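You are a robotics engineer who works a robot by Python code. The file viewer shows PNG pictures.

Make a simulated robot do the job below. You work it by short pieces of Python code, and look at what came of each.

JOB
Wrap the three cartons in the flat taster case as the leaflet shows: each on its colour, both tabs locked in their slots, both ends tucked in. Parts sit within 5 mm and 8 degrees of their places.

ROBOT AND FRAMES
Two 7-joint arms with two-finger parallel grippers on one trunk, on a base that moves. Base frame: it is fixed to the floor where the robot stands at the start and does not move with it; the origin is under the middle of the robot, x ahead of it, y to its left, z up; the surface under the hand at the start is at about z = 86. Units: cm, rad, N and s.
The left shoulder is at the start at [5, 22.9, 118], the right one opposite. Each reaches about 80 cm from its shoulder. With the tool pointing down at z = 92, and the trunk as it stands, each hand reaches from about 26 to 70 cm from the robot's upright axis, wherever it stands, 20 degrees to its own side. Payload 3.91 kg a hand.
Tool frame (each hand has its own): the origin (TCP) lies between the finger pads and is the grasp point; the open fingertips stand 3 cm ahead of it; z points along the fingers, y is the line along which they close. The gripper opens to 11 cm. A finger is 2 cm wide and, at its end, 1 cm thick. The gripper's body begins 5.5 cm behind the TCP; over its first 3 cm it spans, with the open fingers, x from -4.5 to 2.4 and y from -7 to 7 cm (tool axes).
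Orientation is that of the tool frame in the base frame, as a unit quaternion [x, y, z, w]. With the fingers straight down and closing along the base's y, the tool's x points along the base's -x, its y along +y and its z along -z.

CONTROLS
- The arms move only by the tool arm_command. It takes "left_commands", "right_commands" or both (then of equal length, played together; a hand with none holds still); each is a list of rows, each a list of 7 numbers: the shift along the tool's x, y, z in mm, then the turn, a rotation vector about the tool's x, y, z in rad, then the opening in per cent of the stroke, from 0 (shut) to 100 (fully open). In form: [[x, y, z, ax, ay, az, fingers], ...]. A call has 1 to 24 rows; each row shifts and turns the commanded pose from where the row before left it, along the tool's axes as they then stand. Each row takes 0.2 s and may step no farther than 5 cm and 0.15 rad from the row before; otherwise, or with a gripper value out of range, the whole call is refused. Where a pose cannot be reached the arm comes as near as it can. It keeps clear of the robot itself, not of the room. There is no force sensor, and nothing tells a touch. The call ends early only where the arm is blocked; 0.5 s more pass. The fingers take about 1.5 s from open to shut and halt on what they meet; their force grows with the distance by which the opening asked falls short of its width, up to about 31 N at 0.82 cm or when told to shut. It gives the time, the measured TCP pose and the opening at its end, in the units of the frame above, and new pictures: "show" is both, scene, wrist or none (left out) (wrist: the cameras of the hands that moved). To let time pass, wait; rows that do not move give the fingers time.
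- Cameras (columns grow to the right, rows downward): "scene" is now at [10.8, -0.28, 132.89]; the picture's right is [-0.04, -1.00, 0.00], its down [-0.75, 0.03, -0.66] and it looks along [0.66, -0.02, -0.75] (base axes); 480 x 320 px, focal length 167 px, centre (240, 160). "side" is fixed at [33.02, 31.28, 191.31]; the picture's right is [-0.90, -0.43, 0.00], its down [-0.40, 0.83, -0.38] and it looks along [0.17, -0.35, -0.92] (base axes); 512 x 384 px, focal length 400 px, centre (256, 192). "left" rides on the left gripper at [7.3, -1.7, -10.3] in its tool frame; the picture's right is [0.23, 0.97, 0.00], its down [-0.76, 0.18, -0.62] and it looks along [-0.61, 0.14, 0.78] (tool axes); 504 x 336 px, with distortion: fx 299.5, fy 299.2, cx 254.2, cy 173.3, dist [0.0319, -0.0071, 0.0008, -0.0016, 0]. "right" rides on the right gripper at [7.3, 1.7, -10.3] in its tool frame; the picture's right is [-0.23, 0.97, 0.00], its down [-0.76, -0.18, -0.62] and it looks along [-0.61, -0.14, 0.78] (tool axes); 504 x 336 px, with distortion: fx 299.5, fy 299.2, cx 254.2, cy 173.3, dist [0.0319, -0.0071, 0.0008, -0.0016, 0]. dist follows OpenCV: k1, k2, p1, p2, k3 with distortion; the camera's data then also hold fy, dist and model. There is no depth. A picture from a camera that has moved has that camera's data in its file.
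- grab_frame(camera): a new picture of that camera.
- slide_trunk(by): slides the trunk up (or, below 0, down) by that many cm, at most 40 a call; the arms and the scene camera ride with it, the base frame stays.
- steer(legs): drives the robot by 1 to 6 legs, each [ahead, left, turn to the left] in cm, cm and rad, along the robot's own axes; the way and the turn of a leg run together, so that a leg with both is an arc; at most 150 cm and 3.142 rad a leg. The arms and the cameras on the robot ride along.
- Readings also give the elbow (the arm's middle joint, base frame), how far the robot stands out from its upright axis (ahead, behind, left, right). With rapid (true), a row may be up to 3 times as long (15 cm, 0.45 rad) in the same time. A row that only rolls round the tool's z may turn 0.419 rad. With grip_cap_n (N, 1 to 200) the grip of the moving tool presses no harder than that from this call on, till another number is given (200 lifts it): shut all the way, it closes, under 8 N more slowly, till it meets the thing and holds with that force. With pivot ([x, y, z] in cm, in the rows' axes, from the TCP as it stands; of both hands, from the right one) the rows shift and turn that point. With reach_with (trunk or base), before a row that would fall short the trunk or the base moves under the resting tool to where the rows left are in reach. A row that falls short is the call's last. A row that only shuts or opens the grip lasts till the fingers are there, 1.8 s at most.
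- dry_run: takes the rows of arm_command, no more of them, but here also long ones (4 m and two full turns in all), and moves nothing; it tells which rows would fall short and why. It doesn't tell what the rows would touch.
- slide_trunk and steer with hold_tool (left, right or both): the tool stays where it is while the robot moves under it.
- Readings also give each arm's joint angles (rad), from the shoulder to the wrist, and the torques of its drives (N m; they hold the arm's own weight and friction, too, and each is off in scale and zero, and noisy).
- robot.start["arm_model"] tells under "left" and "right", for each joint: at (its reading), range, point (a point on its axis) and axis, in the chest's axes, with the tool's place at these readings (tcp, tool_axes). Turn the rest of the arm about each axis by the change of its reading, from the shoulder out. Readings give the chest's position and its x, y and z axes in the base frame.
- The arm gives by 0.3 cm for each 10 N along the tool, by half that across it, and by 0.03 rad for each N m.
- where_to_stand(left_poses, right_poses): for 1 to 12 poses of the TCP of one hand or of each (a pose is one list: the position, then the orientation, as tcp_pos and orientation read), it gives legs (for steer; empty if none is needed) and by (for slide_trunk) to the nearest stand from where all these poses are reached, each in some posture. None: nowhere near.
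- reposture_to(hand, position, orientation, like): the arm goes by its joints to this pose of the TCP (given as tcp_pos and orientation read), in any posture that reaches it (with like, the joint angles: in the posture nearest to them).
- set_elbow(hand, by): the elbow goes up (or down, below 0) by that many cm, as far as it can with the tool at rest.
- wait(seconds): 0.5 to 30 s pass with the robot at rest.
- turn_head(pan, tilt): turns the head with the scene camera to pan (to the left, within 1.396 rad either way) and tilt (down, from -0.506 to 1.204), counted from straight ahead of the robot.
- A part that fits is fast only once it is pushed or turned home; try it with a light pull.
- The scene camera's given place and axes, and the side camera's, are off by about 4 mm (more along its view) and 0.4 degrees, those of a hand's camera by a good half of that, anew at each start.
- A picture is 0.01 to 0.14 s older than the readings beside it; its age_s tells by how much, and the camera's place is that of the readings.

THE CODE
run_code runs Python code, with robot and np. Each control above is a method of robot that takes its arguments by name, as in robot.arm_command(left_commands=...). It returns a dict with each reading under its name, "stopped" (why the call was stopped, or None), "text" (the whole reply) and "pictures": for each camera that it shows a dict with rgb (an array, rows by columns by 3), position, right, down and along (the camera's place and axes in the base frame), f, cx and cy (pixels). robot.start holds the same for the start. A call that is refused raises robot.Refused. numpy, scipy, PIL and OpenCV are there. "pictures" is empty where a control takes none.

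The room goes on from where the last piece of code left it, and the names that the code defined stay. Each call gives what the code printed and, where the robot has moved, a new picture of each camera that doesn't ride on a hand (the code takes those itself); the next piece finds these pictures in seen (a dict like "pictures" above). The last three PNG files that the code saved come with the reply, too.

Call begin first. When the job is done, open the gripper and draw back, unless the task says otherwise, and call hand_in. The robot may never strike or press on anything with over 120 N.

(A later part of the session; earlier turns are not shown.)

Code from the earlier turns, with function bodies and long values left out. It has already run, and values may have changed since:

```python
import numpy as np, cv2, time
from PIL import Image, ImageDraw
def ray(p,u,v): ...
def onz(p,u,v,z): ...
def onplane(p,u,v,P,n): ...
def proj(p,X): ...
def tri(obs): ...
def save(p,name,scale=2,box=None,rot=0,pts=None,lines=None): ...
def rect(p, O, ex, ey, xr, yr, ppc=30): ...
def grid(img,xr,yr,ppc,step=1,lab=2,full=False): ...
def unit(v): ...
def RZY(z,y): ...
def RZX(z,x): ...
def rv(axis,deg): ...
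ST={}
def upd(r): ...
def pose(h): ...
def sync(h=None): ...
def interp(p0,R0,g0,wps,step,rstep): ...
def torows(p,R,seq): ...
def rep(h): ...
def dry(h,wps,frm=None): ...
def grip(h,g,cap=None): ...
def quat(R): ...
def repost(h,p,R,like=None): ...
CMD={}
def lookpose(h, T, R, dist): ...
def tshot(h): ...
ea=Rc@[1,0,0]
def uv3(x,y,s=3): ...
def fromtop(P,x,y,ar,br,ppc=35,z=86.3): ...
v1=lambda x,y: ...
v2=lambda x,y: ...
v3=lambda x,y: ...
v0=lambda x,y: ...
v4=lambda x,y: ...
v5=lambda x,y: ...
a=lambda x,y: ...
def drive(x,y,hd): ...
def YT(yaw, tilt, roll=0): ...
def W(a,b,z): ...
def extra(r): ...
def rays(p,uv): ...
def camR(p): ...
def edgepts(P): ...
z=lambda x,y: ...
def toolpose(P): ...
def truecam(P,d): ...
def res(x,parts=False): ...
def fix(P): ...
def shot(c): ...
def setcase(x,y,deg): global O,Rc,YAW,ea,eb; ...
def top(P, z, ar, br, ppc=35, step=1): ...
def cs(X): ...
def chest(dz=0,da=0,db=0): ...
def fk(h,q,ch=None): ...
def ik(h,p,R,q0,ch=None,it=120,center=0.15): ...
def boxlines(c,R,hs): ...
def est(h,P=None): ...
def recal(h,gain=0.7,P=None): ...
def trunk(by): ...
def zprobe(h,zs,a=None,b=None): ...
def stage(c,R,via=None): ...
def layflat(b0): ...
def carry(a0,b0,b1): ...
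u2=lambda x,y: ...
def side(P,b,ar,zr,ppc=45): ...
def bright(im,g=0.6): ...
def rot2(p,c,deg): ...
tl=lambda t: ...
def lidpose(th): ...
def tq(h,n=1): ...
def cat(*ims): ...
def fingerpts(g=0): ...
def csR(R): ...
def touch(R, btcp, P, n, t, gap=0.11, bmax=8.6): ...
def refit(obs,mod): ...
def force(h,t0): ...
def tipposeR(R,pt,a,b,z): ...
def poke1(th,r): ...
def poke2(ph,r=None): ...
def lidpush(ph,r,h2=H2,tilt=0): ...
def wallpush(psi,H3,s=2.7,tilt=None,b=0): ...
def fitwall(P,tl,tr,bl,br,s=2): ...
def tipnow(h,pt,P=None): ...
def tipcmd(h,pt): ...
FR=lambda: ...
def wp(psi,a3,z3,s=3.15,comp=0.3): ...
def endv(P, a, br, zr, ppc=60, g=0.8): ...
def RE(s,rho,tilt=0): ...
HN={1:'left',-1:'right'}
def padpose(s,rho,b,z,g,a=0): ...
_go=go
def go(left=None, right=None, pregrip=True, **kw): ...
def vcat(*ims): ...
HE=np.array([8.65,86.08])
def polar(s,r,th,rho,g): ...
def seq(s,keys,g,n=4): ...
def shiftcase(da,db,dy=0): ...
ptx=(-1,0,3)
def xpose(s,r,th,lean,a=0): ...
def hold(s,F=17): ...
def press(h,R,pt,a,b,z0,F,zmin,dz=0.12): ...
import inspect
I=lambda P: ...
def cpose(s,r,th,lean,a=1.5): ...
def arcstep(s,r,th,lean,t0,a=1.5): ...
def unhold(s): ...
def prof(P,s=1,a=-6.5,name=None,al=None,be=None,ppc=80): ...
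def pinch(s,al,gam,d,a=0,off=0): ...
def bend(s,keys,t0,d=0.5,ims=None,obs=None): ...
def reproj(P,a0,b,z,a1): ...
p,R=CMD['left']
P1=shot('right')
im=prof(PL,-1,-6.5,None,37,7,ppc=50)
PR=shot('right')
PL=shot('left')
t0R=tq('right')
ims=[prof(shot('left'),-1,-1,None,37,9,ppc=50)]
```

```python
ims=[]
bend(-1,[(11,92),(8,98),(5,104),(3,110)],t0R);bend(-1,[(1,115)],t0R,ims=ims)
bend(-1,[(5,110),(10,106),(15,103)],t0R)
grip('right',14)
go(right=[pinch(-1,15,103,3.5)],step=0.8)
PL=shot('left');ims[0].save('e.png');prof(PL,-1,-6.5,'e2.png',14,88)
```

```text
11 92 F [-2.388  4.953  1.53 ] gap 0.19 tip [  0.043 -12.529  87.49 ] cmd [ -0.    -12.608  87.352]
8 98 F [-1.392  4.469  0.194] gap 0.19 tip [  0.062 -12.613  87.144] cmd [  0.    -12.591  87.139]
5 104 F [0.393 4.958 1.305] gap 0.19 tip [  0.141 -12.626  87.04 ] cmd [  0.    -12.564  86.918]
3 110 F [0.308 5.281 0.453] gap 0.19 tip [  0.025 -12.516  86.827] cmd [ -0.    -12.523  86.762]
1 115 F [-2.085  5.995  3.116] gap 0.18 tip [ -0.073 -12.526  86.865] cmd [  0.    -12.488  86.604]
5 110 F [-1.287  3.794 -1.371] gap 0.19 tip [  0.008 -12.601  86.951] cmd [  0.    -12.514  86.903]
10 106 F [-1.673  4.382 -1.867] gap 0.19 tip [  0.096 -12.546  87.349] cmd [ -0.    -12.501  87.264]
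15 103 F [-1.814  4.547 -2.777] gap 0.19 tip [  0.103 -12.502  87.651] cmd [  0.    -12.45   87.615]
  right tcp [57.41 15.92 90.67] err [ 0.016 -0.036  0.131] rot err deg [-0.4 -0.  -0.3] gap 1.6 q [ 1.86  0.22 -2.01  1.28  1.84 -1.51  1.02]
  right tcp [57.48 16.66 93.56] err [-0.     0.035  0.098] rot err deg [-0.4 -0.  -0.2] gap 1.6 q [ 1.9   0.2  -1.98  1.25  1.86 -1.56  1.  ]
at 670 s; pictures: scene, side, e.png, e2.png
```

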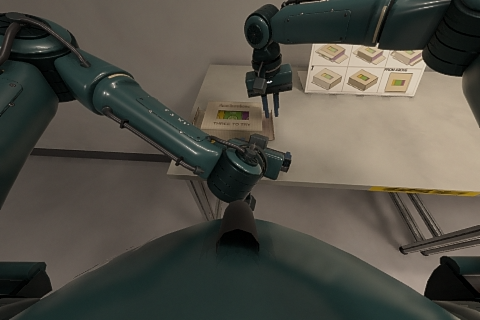

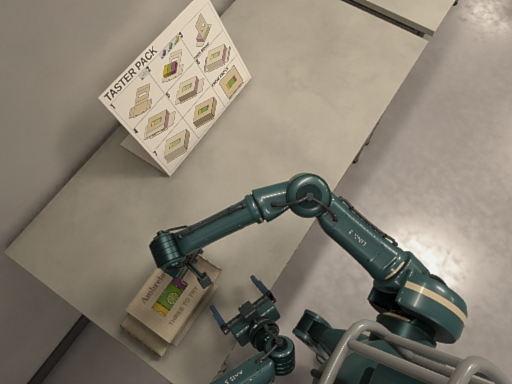

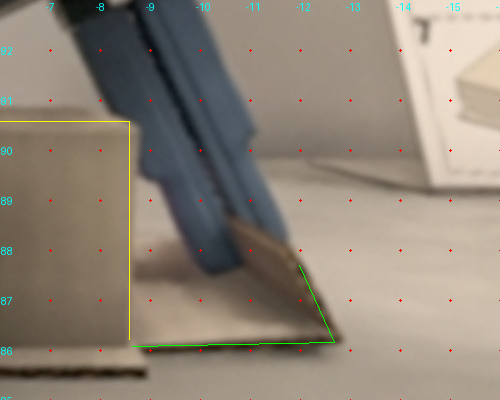

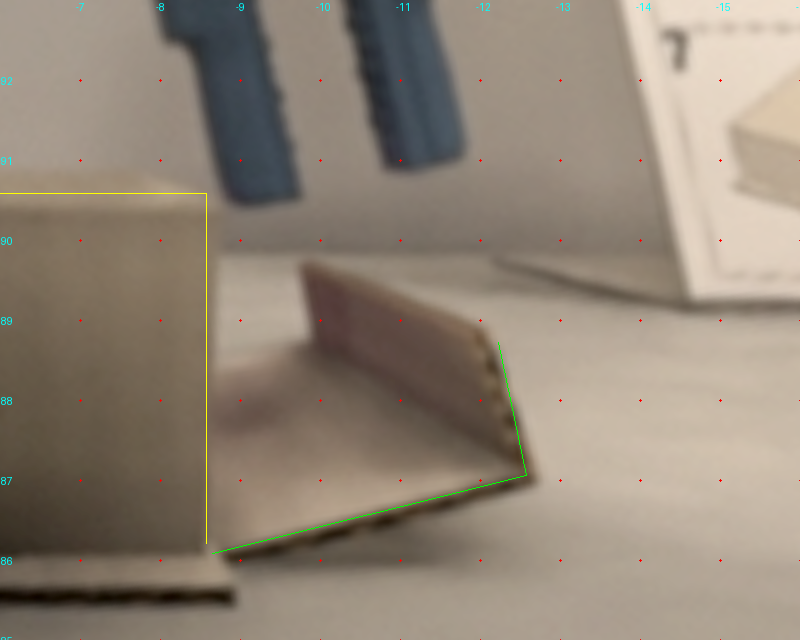

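```python
src=inspect.getsource(_go).replace('def go(','def _go(').replace('>0.045','>0.045*max(1,tol/0.9)')
exec(src)
def hold(s,F=25):
    h=HN[-s];R=YT(0,50)
    go(**{h:[(W(-14,s*5,96),YT(8*s,50),64),tipposeR(R,(1,0,3),-6.3,s*3,92.2)]});recal(h,0.6)
    go(**{h:[tipposeR(R,(1,0,3),-6.3,s*3,90.95)]},step=0.6,quiet=True);t0=tq(h);zz=90.95
    while zz>88.9:
        zz-=0.17;go(**{h:[tipposeR(R,(1,0,3),-6.3,s*3,zz)]},quiet=True,tol=2.0);f=force(h,t0)
        if f[2]>F: break
    print('hold',h,round(zz,2),f);return t0,zz
def unhold(s):
    h=HN[-s];p,R=CMD[h]
    go(**{h:[(p+np.array([0,0,1.8]),R)]},step=0.4,tol=1.3,quiet=True)
    go(**{h:[(p+np.array([0,0,4])-ea*1.2,R)]},step=1.2)
go(right=[(W(0,-14,99),RE(-1,0),0),(W(0,-17,97),YT(90,0),0)])
t0L,zh=hold(-1)
PL=shot('left');prof(PL,-1,-6.5,'e.png',14,88);print(cs(np.array(PL['position'])))
```

```text
right tcp [56.87 10.62 97.04] err [ 0.147 -0.154  0.04 ] rot err deg [ 0.   0.  -0.5] gap 0.01 q [ 1.86  0.51 -1.77  1.4   1.83 -1.56 -0.65]
  left tcp [50.63 25.79 95.  ] err [-0.001  0.11   0.106] rot err deg [-0.1  0.1 -0.4] gap 6.99 q [ 1.79  0.27 -1.79  2.08  0.82 -1.52  1.85]
  recal left [-0.028  0.089  0.13 ] [-0.1   0.1  -0.35]
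hold left 89.08 [ 0.122 -1.516 26.769]
[-20.396  -4.882  93.772]
at 683 s; pictures: scene, side, e.png
```

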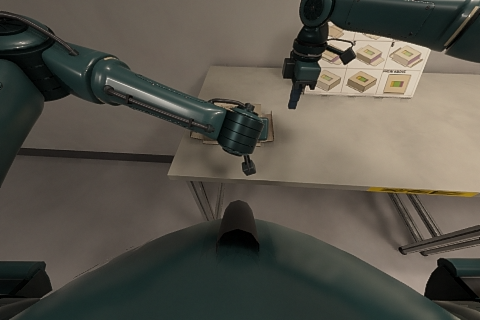

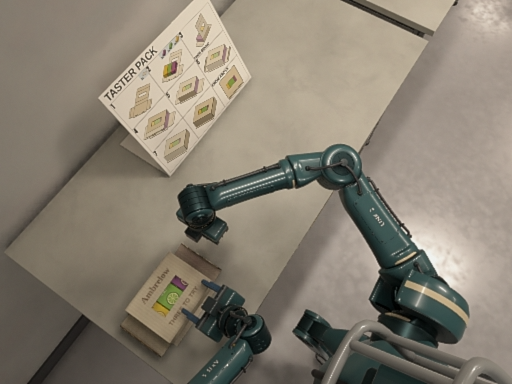

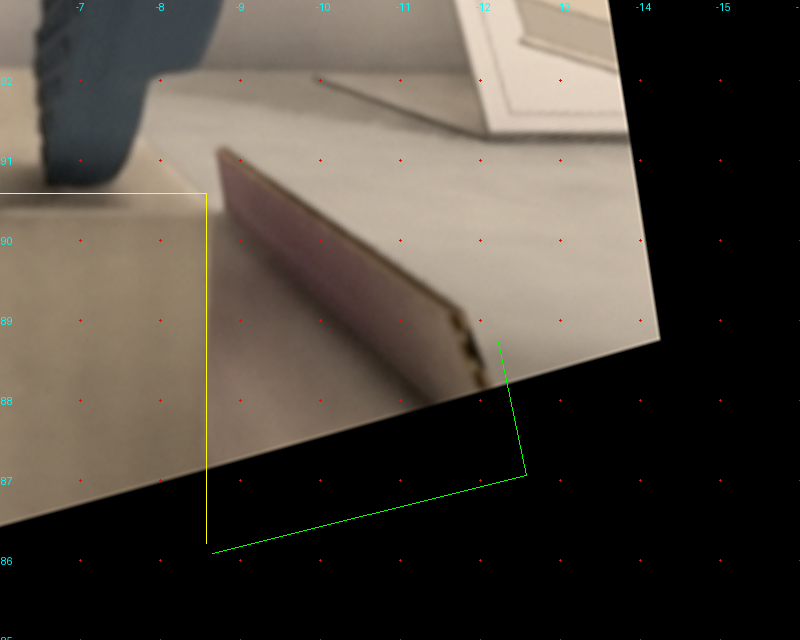

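```python
LW,LT=4.05,1.85
def flap(al,be):
    A=np.radians(al);G=np.radians(al+be);C=np.array([HE[0]+LW*np.cos(A),HE[1]+LW*np.sin(A)]);return C,C+LT*np.array([np.cos(G),np.sin(G)])
def prof2(P,s,al=None,be=None,ppc=110,bb=(7,13.5),zr=(87.5,92.5),a0=-6.5):
    br=bb if s>0 else (-bb[1],-bb[0]);im=endv(P,a0,br,zr,ppc,g=0.7);d=ImageDraw.Draw(im)
    def px(a,b,z):
        q=reproj(P,a,s*b,z,a0);return ((br[1]-q[0])*ppc,(zr[1]-q[1])*ppc)
    if al is not None:
        C,T=flap(al,be);d.line([px(-6.5,*HE),px(-6.5,*C),px(-5.85,*T),px(5.85,*T),px(6.5,*C)],fill=(0,255,0))
    d.line([px(-6.8,8.58,86.2),px(-6.8,8.58,90.58),px(6.7,8.58,90.58)],fill=(255,255,0));d.line([px(-6.8,8.58,90.58),px(-6.8,6,90.58)],fill=(255,255,0))
    return im
ptk=(-1,0,2.3)
def kpose(s,r,th,lean=0,a=0):
    t=np.radians(th);return tipposeR(YT(-90*s,-lean),ptk,a,s*(HE[0]+r*np.cos(t)),HE[1]+r*np.sin(t))
def kstep(s,r,th,t0,lean=0,a=0):
    h=HN[s];go(**{h:[kpose(s,r,th,lean,a)]},quiet=True,tol=1.4,step=0.5)
    f=force(h,t0);t=np.radians(th);x=tipnow(h,ptk)
    fr=s*f[1]*np.cos(t)+f[2]*np.sin(t);ft=-s*f[1]*np.sin(t)+f[2]*np.cos(t)
    rr=np.hypot(s*x[1]-HE[0],x[2]-HE[1]);tt=np.degrees(np.arctan2(x[2]-HE[1],s*x[1]-HE[0]))
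    print('cmd r %.2f th %.0f | is r %.2f th %.1f | Fr %.1f Ft %.1f Fa %.1f'%(r,th,rr,tt,fr,ft,f[0]));return fr,ft
go(right=[tipposeR(YT(90,0),ptx,0,-13.8,89.5)]);recal('right',0.6)
go(right=[kpose(-1,4.8,12)],step=0.8);t0R=tq('right')
r=4.5
while r>3.5:
    r-=0.12;fr,ft=kstep(-1,r,13,t0R)
    if fr>6.5: break
r0=r
for th in [20,27,34,41]:
    fr,ft=kstep(-1,r0,th,t0R)
PL=shot('left');prof2(PL,-1,40,88).save('e.png')
```

```text
right tcp [56.9  12.96 92.57] err [-0.105  0.004  0.07 ] rot err deg [ 0.1 -0.1 -0. ] gap 0.01 q [ 1.77  0.47 -1.78  1.41  1.77 -1.48 -0.61]
  recal right [-0.002  0.04   0.048] [ 0.04 -0.12 -0.03]
  right tcp [57.05 13.38 89.37] err [-0.014 -0.027 -0.008] rot err deg [ 0.1 -0.1 -0. ] gap 0.01 q [ 1.71  0.45 -1.8   1.4   1.73 -1.43 -0.6 ]
cmd r 4.38 th 13 | is r 4.37 th 11.4 | Fr -0.4 Ft -0.7 Fa 0.0
cmd r 4.26 th 13 | is r 4.32 th 12.5 | Fr -0.7 Ft -0.5 Fa 0.4
cmd r 4.14 th 13 | is r 4.18 th 13.6 | Fr -0.6 Ft -1.3 Fa 0.7
cmd r 4.02 th 13 | is r 4.14 th 13.4 | Fr 1.8 Ft 0.0 Fa -0.8
cmd r 3.90 th 13 | is r 4.17 th 13.4 | Fr 3.1 Ft -1.0 Fa 0.3
cmd r 3.78 th 13 | is r 4.06 th 14.1 | Fr 6.2 Ft 0.0 Fa 0.1
cmd r 3.66 th 13 | is r 4.07 th 12.6 | Fr 8.6 Ft 0.6 Fa -0.4
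cmd r 3.66 th 20 | is r 4.12 th 18.7 | Fr 8.8 Ft -1.4 Fa -1.0
cmd r 3.66 th 27 | is r 4.07 th 27.2 | Fr 8.3 Ft -1.8 Fa -1.2
cmd r 3.66 th 34 | is r 4.03 th 32.7 | Fr 8.2 Ft -0.9 Fa -1.5
cmd r 3.66 th 41 | is r 4.00 th 39.4 | Fr 7.3 Ft -3.4 Fa 0.7
at 692 s; pictures: scene, side, e.png
```

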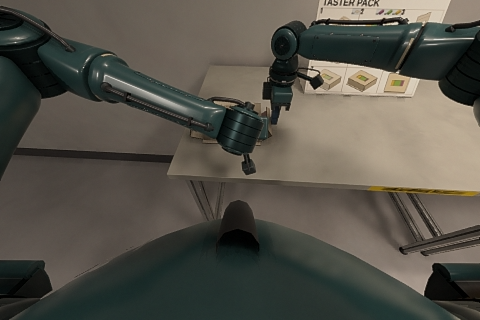

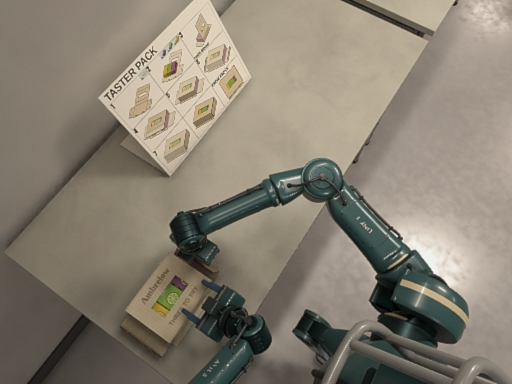

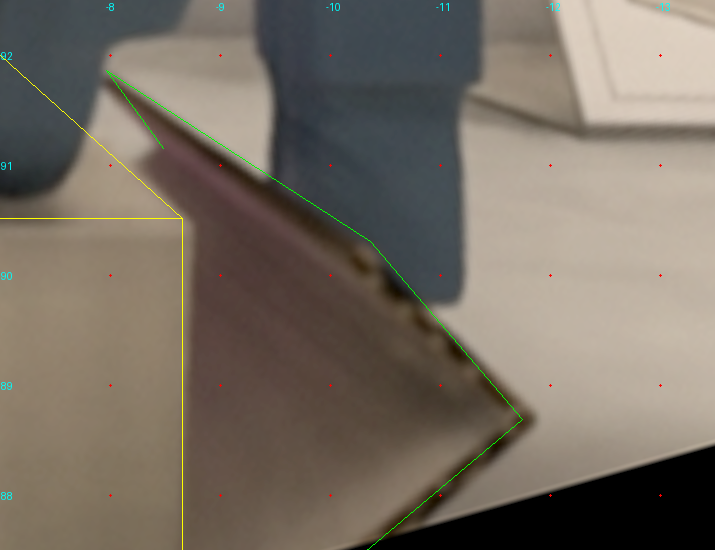

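```python
for r,th in [(3.7,47),(3.75,53),(3.8,58)]:
    fr,ft=kstep(-1,r,th,t0R)
PL=shot('left');prof2(PL,-1,56,88).save('e.png');PR=shot('right');save(PR,'r.png',2,rot=180)
```

```text
cmd r 3.70 th 47 | is r 4.09 th 45.6 | Fr 6.6 Ft -2.8 Fa 0.9
cmd r 3.75 th 53 | is r 4.02 th 50.1 | Fr 4.4 Ft -3.2 Fa 1.1
cmd r 3.80 th 58 | is r 3.95 th 57.7 | Fr 4.4 Ft -2.3 Fa 0.1
at 693 s; pictures: scene, side, e.png, r.png
```

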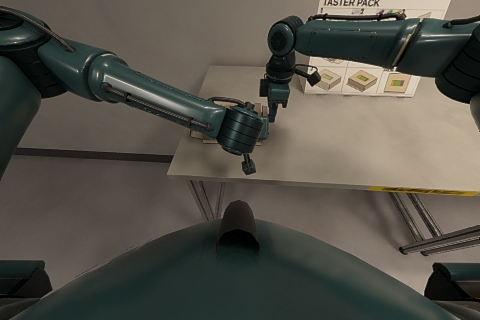

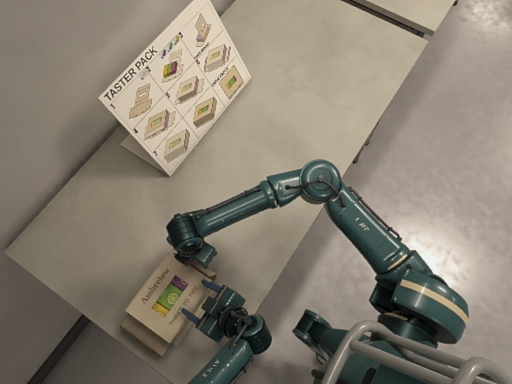

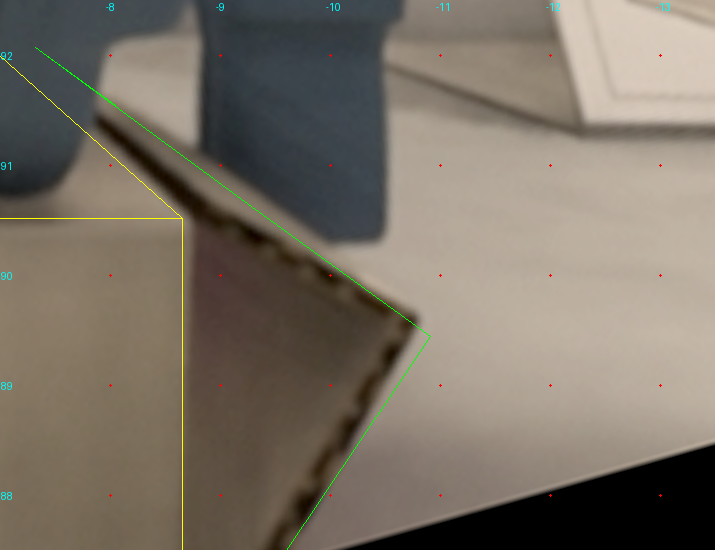

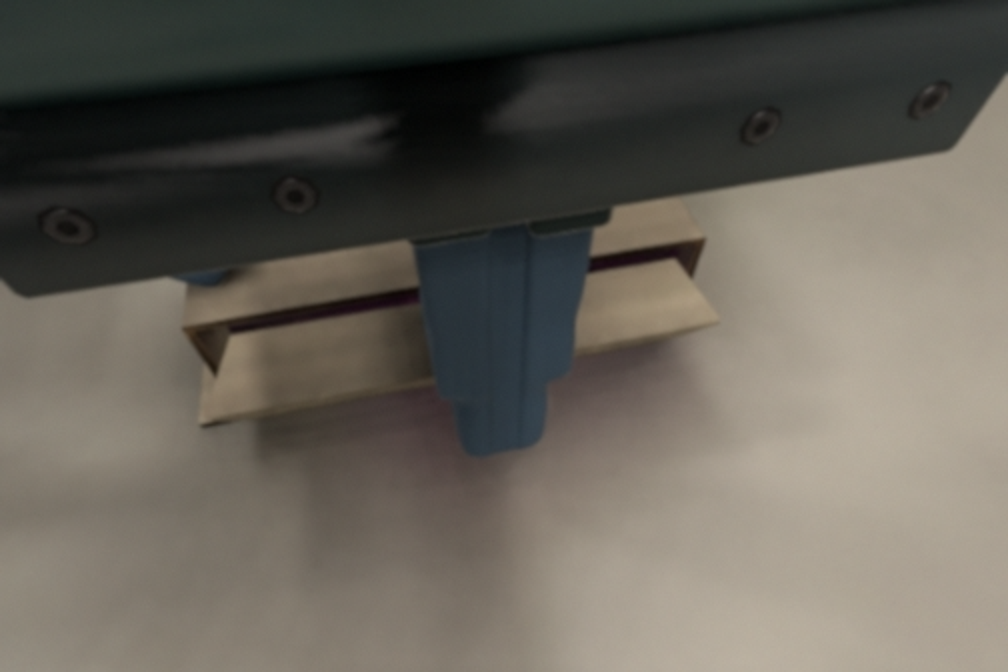

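```python
for r,th in [(3.9,50),(4.1,42),(4.5,35),(5.2,32)]:
    kstep(-1,r,th,t0R)
PL=shot('left');im=prof2(PL,-1,38,90)
def apt(al,be,sd):
    C,T=flap(al,be);G=np.radians(al+be);return C+sd*np.array([np.cos(G),np.sin(G)])+0.11*np.array([np.sin(G),-np.cos(G)])
def aforce(al,be,sd,al0,be0,k=0.0072):
    G=np.radians(al+be);B=np.radians(be);N=max(0,k*(be-be0))/(sd/100);Mh=min(k*(al-al0),0.17)
    T=(Mh-N*(sd+LW*np.cos(B))/100)/(LW*np.sin(B)/100)
    return -N*np.array([np.sin(G),-np.cos(G)])+T*np.array([np.cos(G),np.sin(G)]),N,T
def apose(s,X,a=0): return tipposeR(YT(-90*s,0),ptx,a,s*X[0],X[1])
X=apt(38,90,0.85)+0.6*np.array([0.79,0.62])
go(right=[apose(-1,(X[0]+0.6,X[1]-0.2)),apose(-1,X)],step=0.6);recal('right',0.5)
go(right=[apose(-1,X)],step=0.6)
PL=shot('left');cat(im,prof2(PL,-1,38,90)).save('e.png');print(X,tipnow('right',ptx))
```

```text
cmd r 3.90 th 50 | is r 3.94 th 50.9 | Fr 1.5 Ft -1.6 Fa 0.5
cmd r 4.10 th 42 | is r 4.03 th 41.5 | Fr -0.9 Ft -1.1 Fa 0.3
cmd r 4.50 th 35 | is r 4.42 th 36.1 | Fr -0.5 Ft 0.2 Fa 0.2
cmd r 5.20 th 32 | is r 5.18 th 33.1 | Fr -1.4 Ft -1.0 Fa 1.0
  right tcp [57.11 14.85 92.88] err [-0.142 -0.011  0.197] rot err deg [-0.1 -0.1 -0.2] gap 0.01 q [ 1.78  0.41 -1.78  1.37  1.78 -1.49 -0.59]
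  recal right [-0.074  0.058  0.152] [-0.07 -0.13 -0.19]
  right tcp [57.32 14.8  92.62] err [ 0.068 -0.061 -0.063] rot err deg [-0.1 -0.1 -0.2] gap 0.01 q [ 1.78  0.41 -1.78  1.37  1.78 -1.49 -0.59]
[11.879 89.683] [  0.1   -11.96   89.651]
at 698 s; pictures: scene, side, e.png
```

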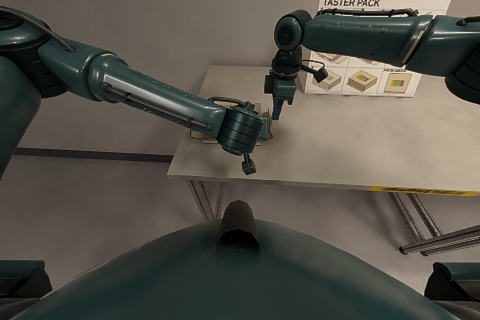

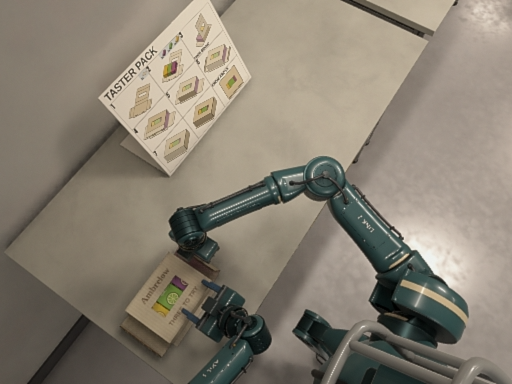

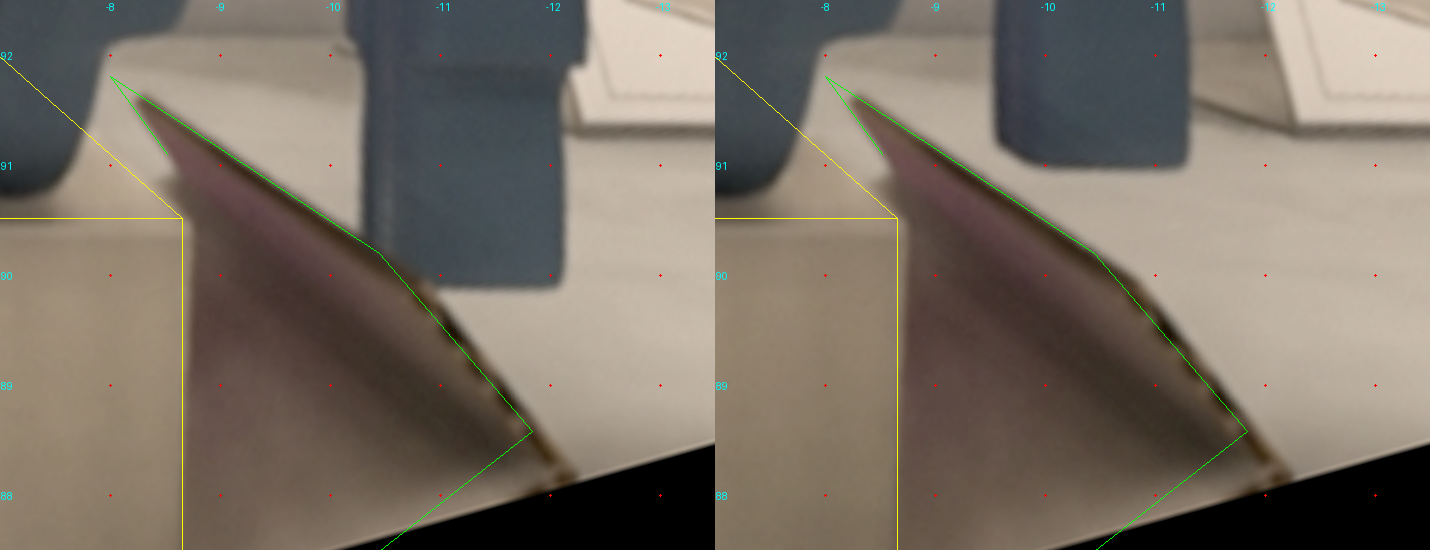

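```python
CB,CZ=0.055,0.035
def astep(s,al,be,sd,t0,al0,be0,cor=(0,0),a=0,k=0.0062):
    X=apt(al,be,sd);F,N,T=aforce(al,be,sd,al0,be0,k);Xc=X+F*np.array([CB,CZ])+np.array(cor);h=HN[s]
    go(**{h:[apose(s,Xc,a)]},quiet=True,tol=1.6,step=0.3)
    f=force(h,t0);x=tipnow(h,ptx);G=np.radians(al+be);Fm=-np.array([s*f[1],f[2]])
    print('al %.0f be %.0f | want %.2f %.2f is %.2f %.2f cmd %.2f %.2f| N %.1f/%.1f T %.1f/%.1f'%(al,be,*X,s*x[1],x[2],*Xc,-Fm@np.array([np.sin(G),-np.cos(G)]),N,Fm@np.array([np.cos(G),np.sin(G)]),T))
X=apt(31.5,90.5,0.85)
go(right=[apose(-1,X+np.array([0.35,0.2]))],step=0.4,quiet=True);t0R=tq('right')
for al,be in [(31.5,90.5),(34,93),(38,95),(43,97),(48,99)]:
    astep(-1,al,be,0.85,t0R,31.5,90.5)
im=prof2(shot('left'),-1,48,99)
for al,be in [(52,101),(55,102)]:
    astep(-1,al,be,0.85,t0R,31.5,90.5)
cat(im,prof2(shot('left'),-1,55,102)).save('e.png');save(shot('right'),'r.png',2,rot=180)
```

```text
al 32 be 90 | want 11.75 88.98 is 11.78 88.92 cmd 11.75 88.98| N 0.3/0.0 T 0.6/0.0
al 34 be 93 | want 11.58 89.09 is 11.56 89.00 cmd 11.50 89.05| N 2.4/1.8 T 0.3/0.1
al 38 be 95 | want 11.34 89.27 is 11.23 89.16 cmd 11.19 89.21| N 1.3/3.3 T 2.1/0.6
al 43 be 97 | want 11.03 89.47 is 10.87 89.43 cmd 10.81 89.38| N 1.3/4.7 T 1.5/1.4
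al 48 be 99 | want 10.71 89.64 is 10.44 89.55 cmd 10.42 89.51| N 2.4/6.2 T 1.9/2.2
al 52 be 101 | want 10.44 89.76 is 10.13 89.66 cmd 10.10 89.56| N 2.9/7.7 T 1.6/3.0
al 55 be 102 | want 10.23 89.83 is 9.90 89.70 cmd 9.87 89.61| N 2.0/8.4 T 2.2/3.7
at 704 s; pictures: scene, side, e.png, r.png
```

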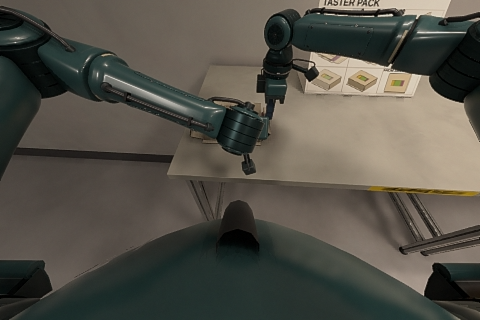

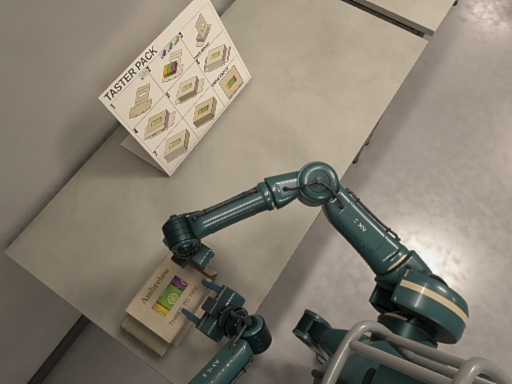

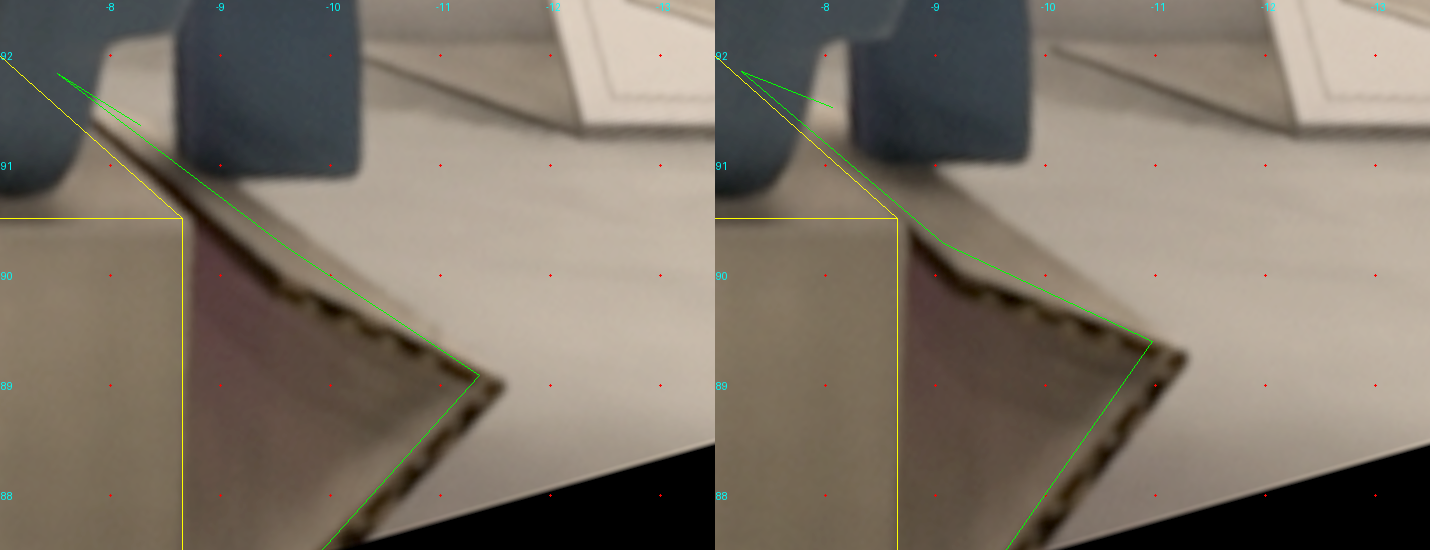

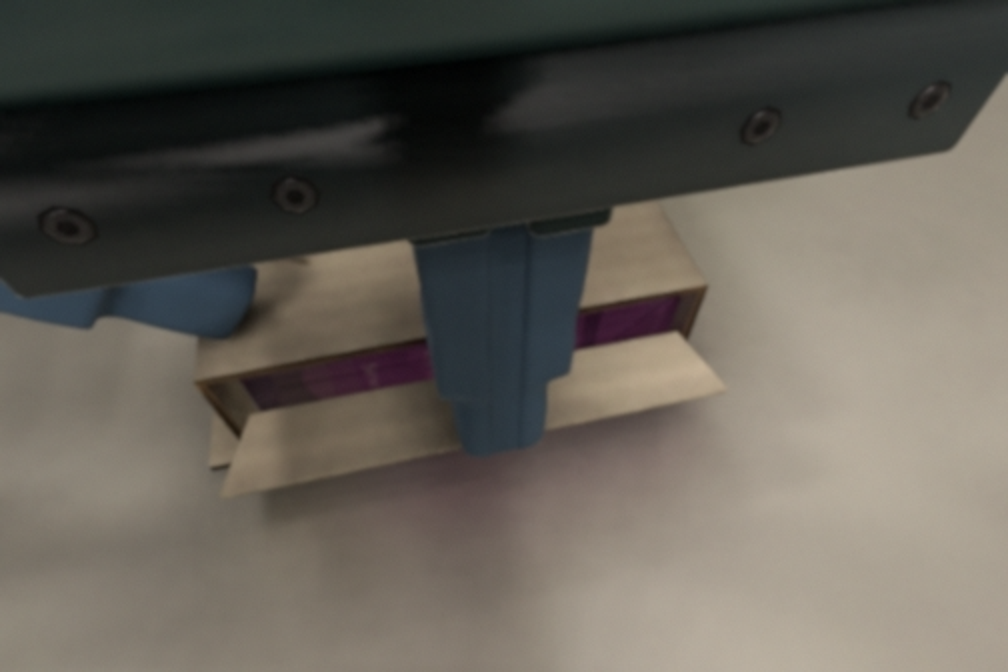

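```python
def astep2(s,al,be,sd,t0,cor=(-0.05,-0.08),a=0):
    X=apt(al,be,sd);h=HN[s]
    go(**{h:[apose(s,X+np.array(cor),a)]},quiet=True,tol=1.6,step=0.3)
    f=force(h,t0);x=tipnow(h,ptx);G=np.radians(al+be);Fm=-np.array([s*f[1],f[2]])
    print('al %.0f be %.0f | want %.2f %.2f is %.2f %.2f | N %.1f T %.1f'%(al,be,*X,s*x[1],x[2],-Fm@np.array([np.sin(G),-np.cos(G)]),Fm@np.array([np.cos(G),np.sin(G)])))
for al,be in [(48,115),(45,119),(43,123)]: astep2(-1,al,be,1.3,t0R)
PL=shot('left');prof2(PL,-1,43,123).save('e.png')
```

```text
al 48 be 115 | want 10.15 89.58 is 10.03 89.61 | N 3.6 T 1.6
al 45 be 119 | want 10.29 89.41 is 10.24 89.47 | N 3.6 T 1.7
al 43 be 123 | want 10.38 89.26 is 10.47 89.33 | N 2.3 T 2.0
at 705 s; pictures: scene, side, e.png
```

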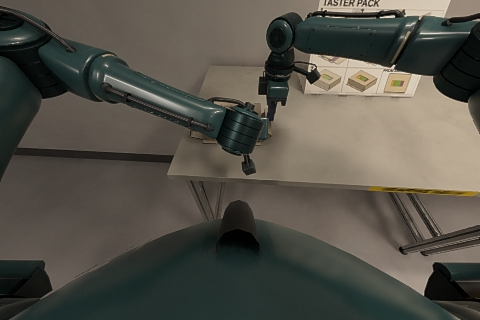

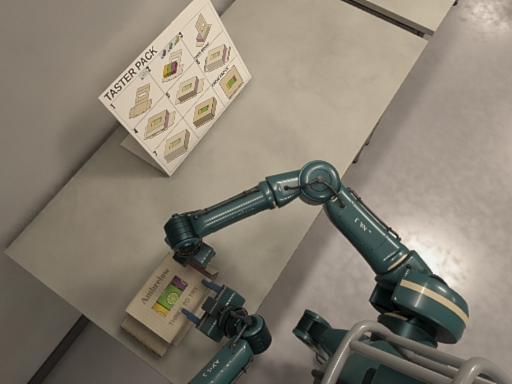

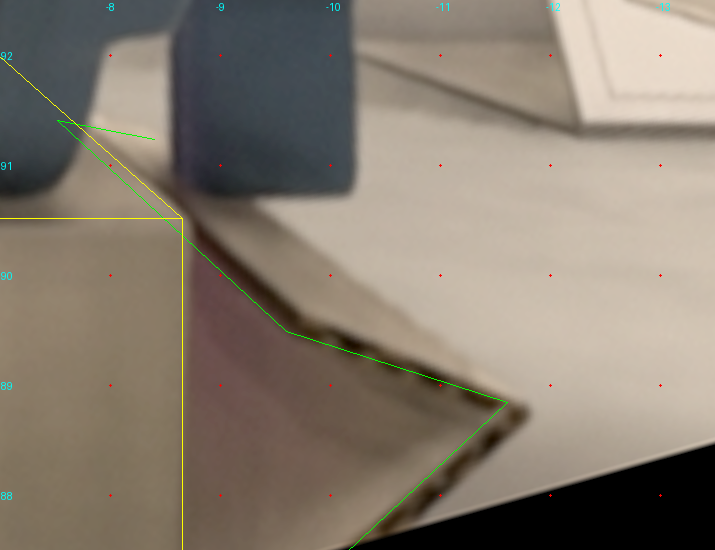

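```python
def meas(P,s,crease,tip,off=(0.08,0)):
    t=reproj(P,-6.5,s*tip[0],tip[1],-5.85);t[0]*=s;c=np.array(crease,float);v=t-c
    al=np.degrees(np.arctan2(c[1]-off[1]-HE[1],c[0]-off[0]-HE[0]));g=np.degrees(np.arctan2(v[1],v[0]))%360
    print('tip',t,'alpha %.1f gamma %.1f beta %.1f L %.2f l %.2f'%(al,g,g-al,np.hypot(c[1]-off[1]-HE[1],c[0]-off[0]-HE[0]),np.linalg.norm(v)))
astep2(-1,41,128,1.3,t0R)
P1=shot('left');im=prof2(P1,-1,41,125)
go(right=[apose(-1,apt(38,112,1.3)),apose(-1,apt(33,100,1.3)+np.array([0.2,0.2])),apose(-1,(12.9,89.4)),kpose(-1,4.7,30)],step=0.4,quiet=True)
t0R=tq('right')
for r,th in [(4.1,31),(3.9,33),(3.85,40),(3.85,47),(3.85,53),(3.85,57)]: kstep(-1,r,th,t0R)
P2=shot('left');cat(im,prof2(P2,-1,58,103)).save('e.png')
```

```text
al 41 be 128 | want 10.45 89.09 is 10.34 89.09 | N 4.2 T 2.6
cmd r 4.10 th 31 | is r 4.05 th 31.2 | Fr 1.6 Ft -1.0 Fa -0.7
cmd r 3.90 th 33 | is r 4.09 th 32.8 | Fr 2.9 Ft -1.7 Fa 0.9
cmd r 3.85 th 40 | is r 4.02 th 38.4 | Fr 3.8 Ft -2.6 Fa 1.3
cmd r 3.85 th 47 | is r 4.08 th 45.0 | Fr 3.7 Ft -2.6 Fa 1.1
cmd r 3.85 th 53 | is r 3.93 th 50.3 | Fr 2.8 Ft -2.6 Fa 0.8
cmd r 3.85 th 57 | is r 3.95 th 55.7 | Fr 2.7 Ft -3.4 Fa 1.1
at 713 s; pictures: scene, side, e.png
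```

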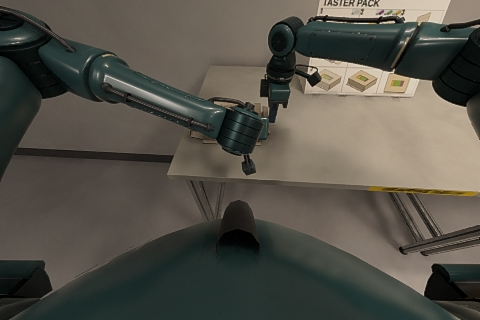

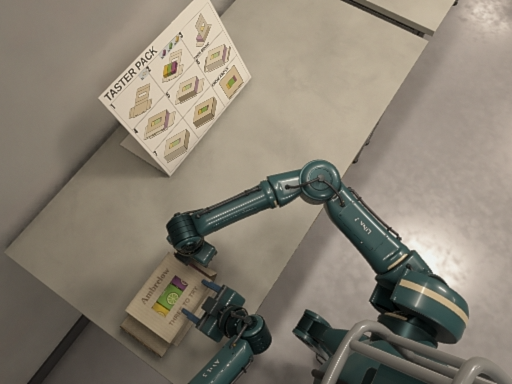

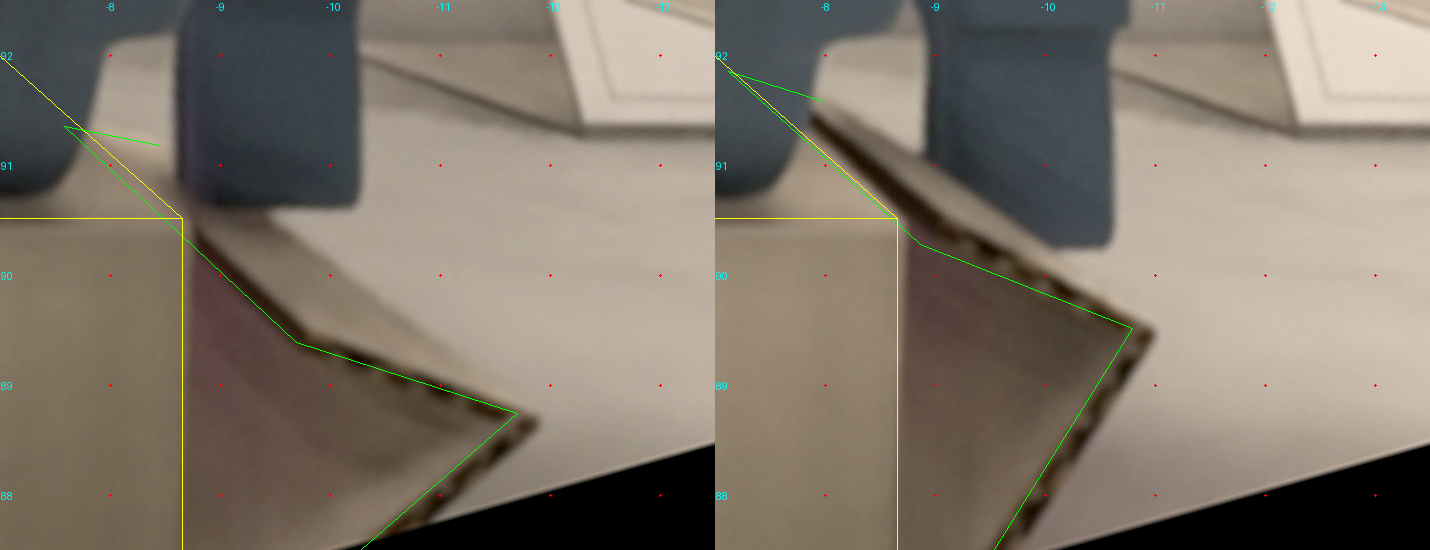

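```python
def meas(P,s,crease,tip,da=-0.35):
    t=reproj(P,-6.5,s*tip[0],tip[1],-5.85+da);t[0]*=s;c=reproj(P,-6.5,s*crease[0],crease[1],-6.5+da);c[0]*=s;v=t-c
    al=np.degrees(np.arctan2(c[1]-HE[1],c[0]-HE[0]));g=np.degrees(np.arctan2(v[1],v[0]))%360
    print('crease',c,'tip',t,'alpha %.1f gamma %.1f beta %.1f L %.2f l %.2f'%(al,g,g-al,np.hypot(c[1]-HE[1],c[0]-HE[0]),np.linalg.norm(v)))
def prof3(P,s,al=None,be=None,da=-0.35,ppc=110,bb=(7,13.5),zr=(87.5,92.5),a0=-6.5):
    br=bb if s>0 else (-bb[1],-bb[0]);im=endv(P,a0,br,zr,ppc,g=0.7);d=ImageDraw.Draw(im)
    def px(a,b,z):
        q=reproj(P,a+da,s*b,z,a0);return ((br[1]-q[0])*ppc,(zr[1]-q[1])*ppc)
    if al is not None:
        C,T=flap(al,be);d.line([px(-6.5,*HE),px(-6.5,*C),px(-5.85,*T),px(5.85,*T)],fill=(0,255,0))
    d.line([px(-6.8,8.58,86.2),px(-6.8,8.58,90.58),px(6.7,8.58,90.58)],fill=(255,255,0));d.line([px(-6.8,8.58,90.58),px(-6.8,6,90.58)],fill=(255,255,0))
    return im
LT=1.8
go(right=[kpose(-1,3.95,45),kpose(-1,4.2,35),kpose(-1,4.8,33),apose(-1,(12.2,89.7)),apose(-1,apt(32,94,1.25)+np.array([0.25,0.15]))],step=0.4,quiet=True)
t0R=tq('right')
for al,be in [(32,96),(33,106),(35,116),(37,126),(38,134),(39,139)]: astep2(-1,al,be,1.25,t0R)
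P1=shot('left');prof3(P1,-1,40,131).save('e.png')
```

```text
al 32 be 96 | want 11.40 89.28 is 11.23 89.15 | N 2.4 T -0.5
al 33 be 106 | want 11.18 89.19 is 11.11 89.12 | N 3.1 T 0.1
al 35 be 116 | want 10.93 89.11 is 10.99 89.16 | N 4.0 T 0.9
al 37 be 126 | want 10.72 88.99 is 10.67 89.12 | N 5.7 T 2.3
al 38 be 134 | want 10.62 88.86 is 10.67 89.07 | N 6.2 T 3.9
al 39 be 139 | want 10.55 88.78 is 10.57 88.96 | N 6.3 T 5.0
at 719 s; pictures: scene, side, e.png
```

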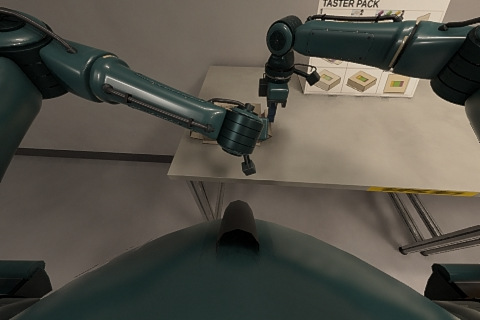

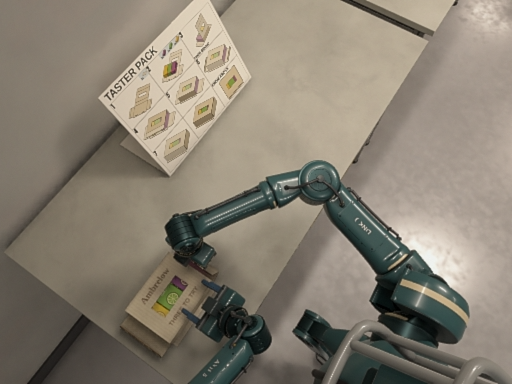

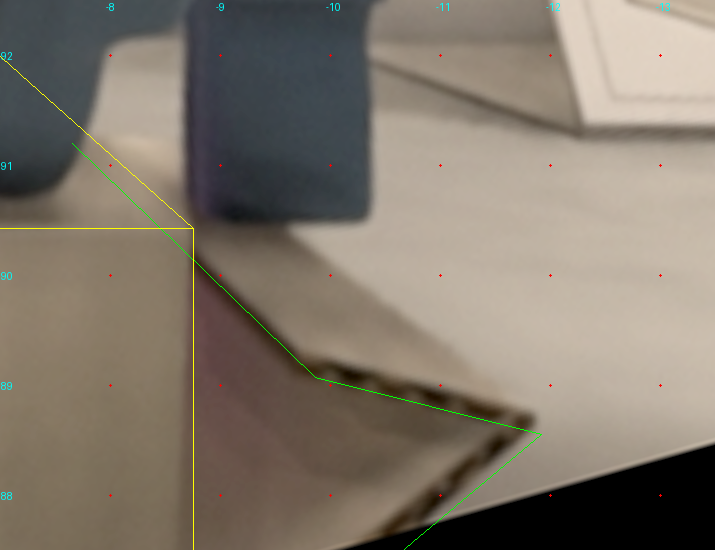

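```python
astep2(-1,37.3,141,1.25,t0R)
P1=shot('left');im=prof3(P1,-1,40,131)
go(right=[apose(-1,apt(35,120,1.25)),apose(-1,apt(33,103,1.25)+np.array([0.2,0.2])),apose(-1,(12.9,89.4)),kpose(-1,4.7,30)],step=0.4,quiet=True)
t0R=tq('right')
for r,th in [(4.1,31),(3.9,33),(3.85,40),(3.85,47),(3.85,53),(3.85,58)]: kstep(-1,r,th,t0R)
P2=shot('left');cat(im,prof3(P2,-1,60,103)).save('e.png');save(shot('right'),'r.png',2,rot=180)
```

```text
al 37 be 141 | want 10.63 88.68 is 10.57 88.93 | N 7.6 T 5.0
cmd r 4.10 th 31 | is r 3.91 th 32.1 | Fr 0.8 Ft 0.3 Fa -0.1
cmd r 3.90 th 33 | is r 3.99 th 32.5 | Fr 5.6 Ft -0.4 Fa -0.1
cmd r 3.85 th 40 | is r 3.98 th 40.5 | Fr 4.9 Ft -2.1 Fa 0.5
cmd r 3.85 th 47 | is r 3.86 th 48.1 | Fr 5.7 Ft -1.7 Fa 0.1
cmd r 3.85 th 53 | is r 3.96 th 52.1 | Fr 5.4 Ft -1.9 Fa 0.3
cmd r 3.85 th 58 | is r 3.92 th 57.2 | Fr 4.6 Ft -2.0 Fa 0.7
at 726 s; pictures: scene, side, e.png, r.png
```

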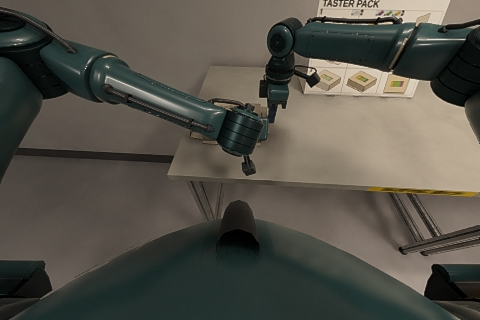

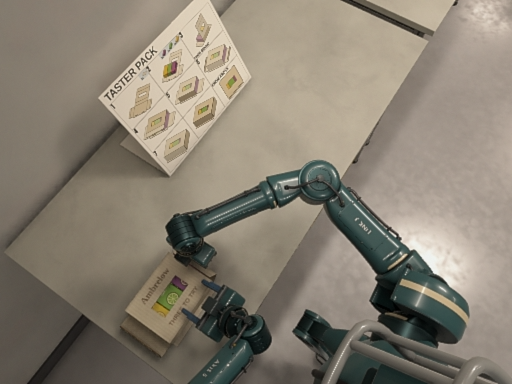

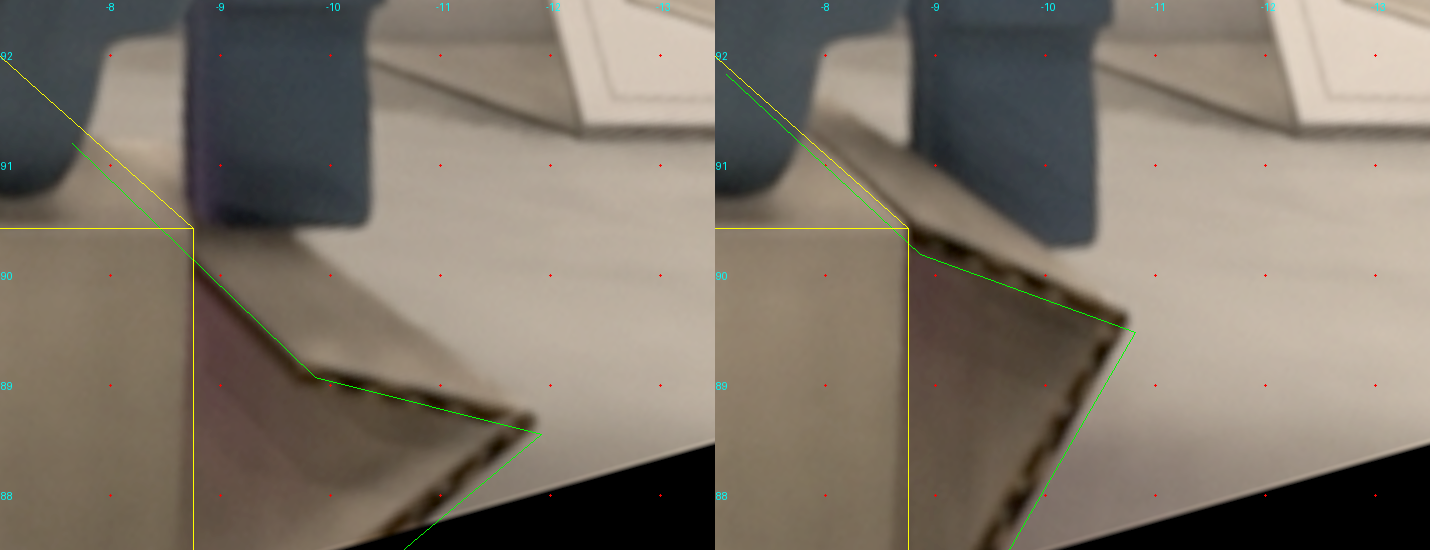

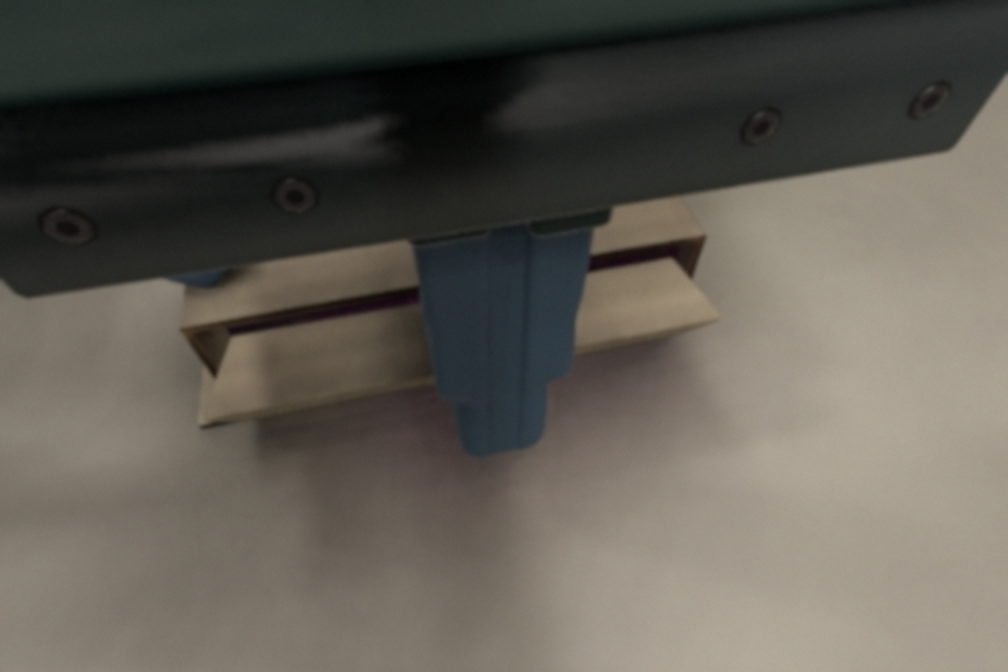

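```python
ims=[]
for th in [61,64,67,70]:
    fr,ft=kstep(-1,3.87,th,t0R)
    if th>=64: ims.append(prof3(shot('left'),-1,None,None,ppc=110,bb=(8,12),zr=(88,92)))
    if ft<-7: break
cat(*ims).save('e.png');save(shot('right'),'r.png',2,rot=180)
```

```text
cmd r 3.87 th 61 | is r 3.86 th 59.8 | Fr 2.1 Ft -2.7 Fa 1.0
cmd r 3.87 th 64 | is r 3.80 th 63.2 | Fr 3.8 Ft -2.3 Fa 0.9
cmd r 3.87 th 67 | is r 3.84 th 63.2 | Fr 3.4 Ft -5.7 Fa 0.8
cmd r 3.87 th 70 | is r 3.89 th 63.5 | Fr 2.0 Ft -7.9 Fa 0.7
at 728 s; pictures: scene, side, e.png, r.png
```

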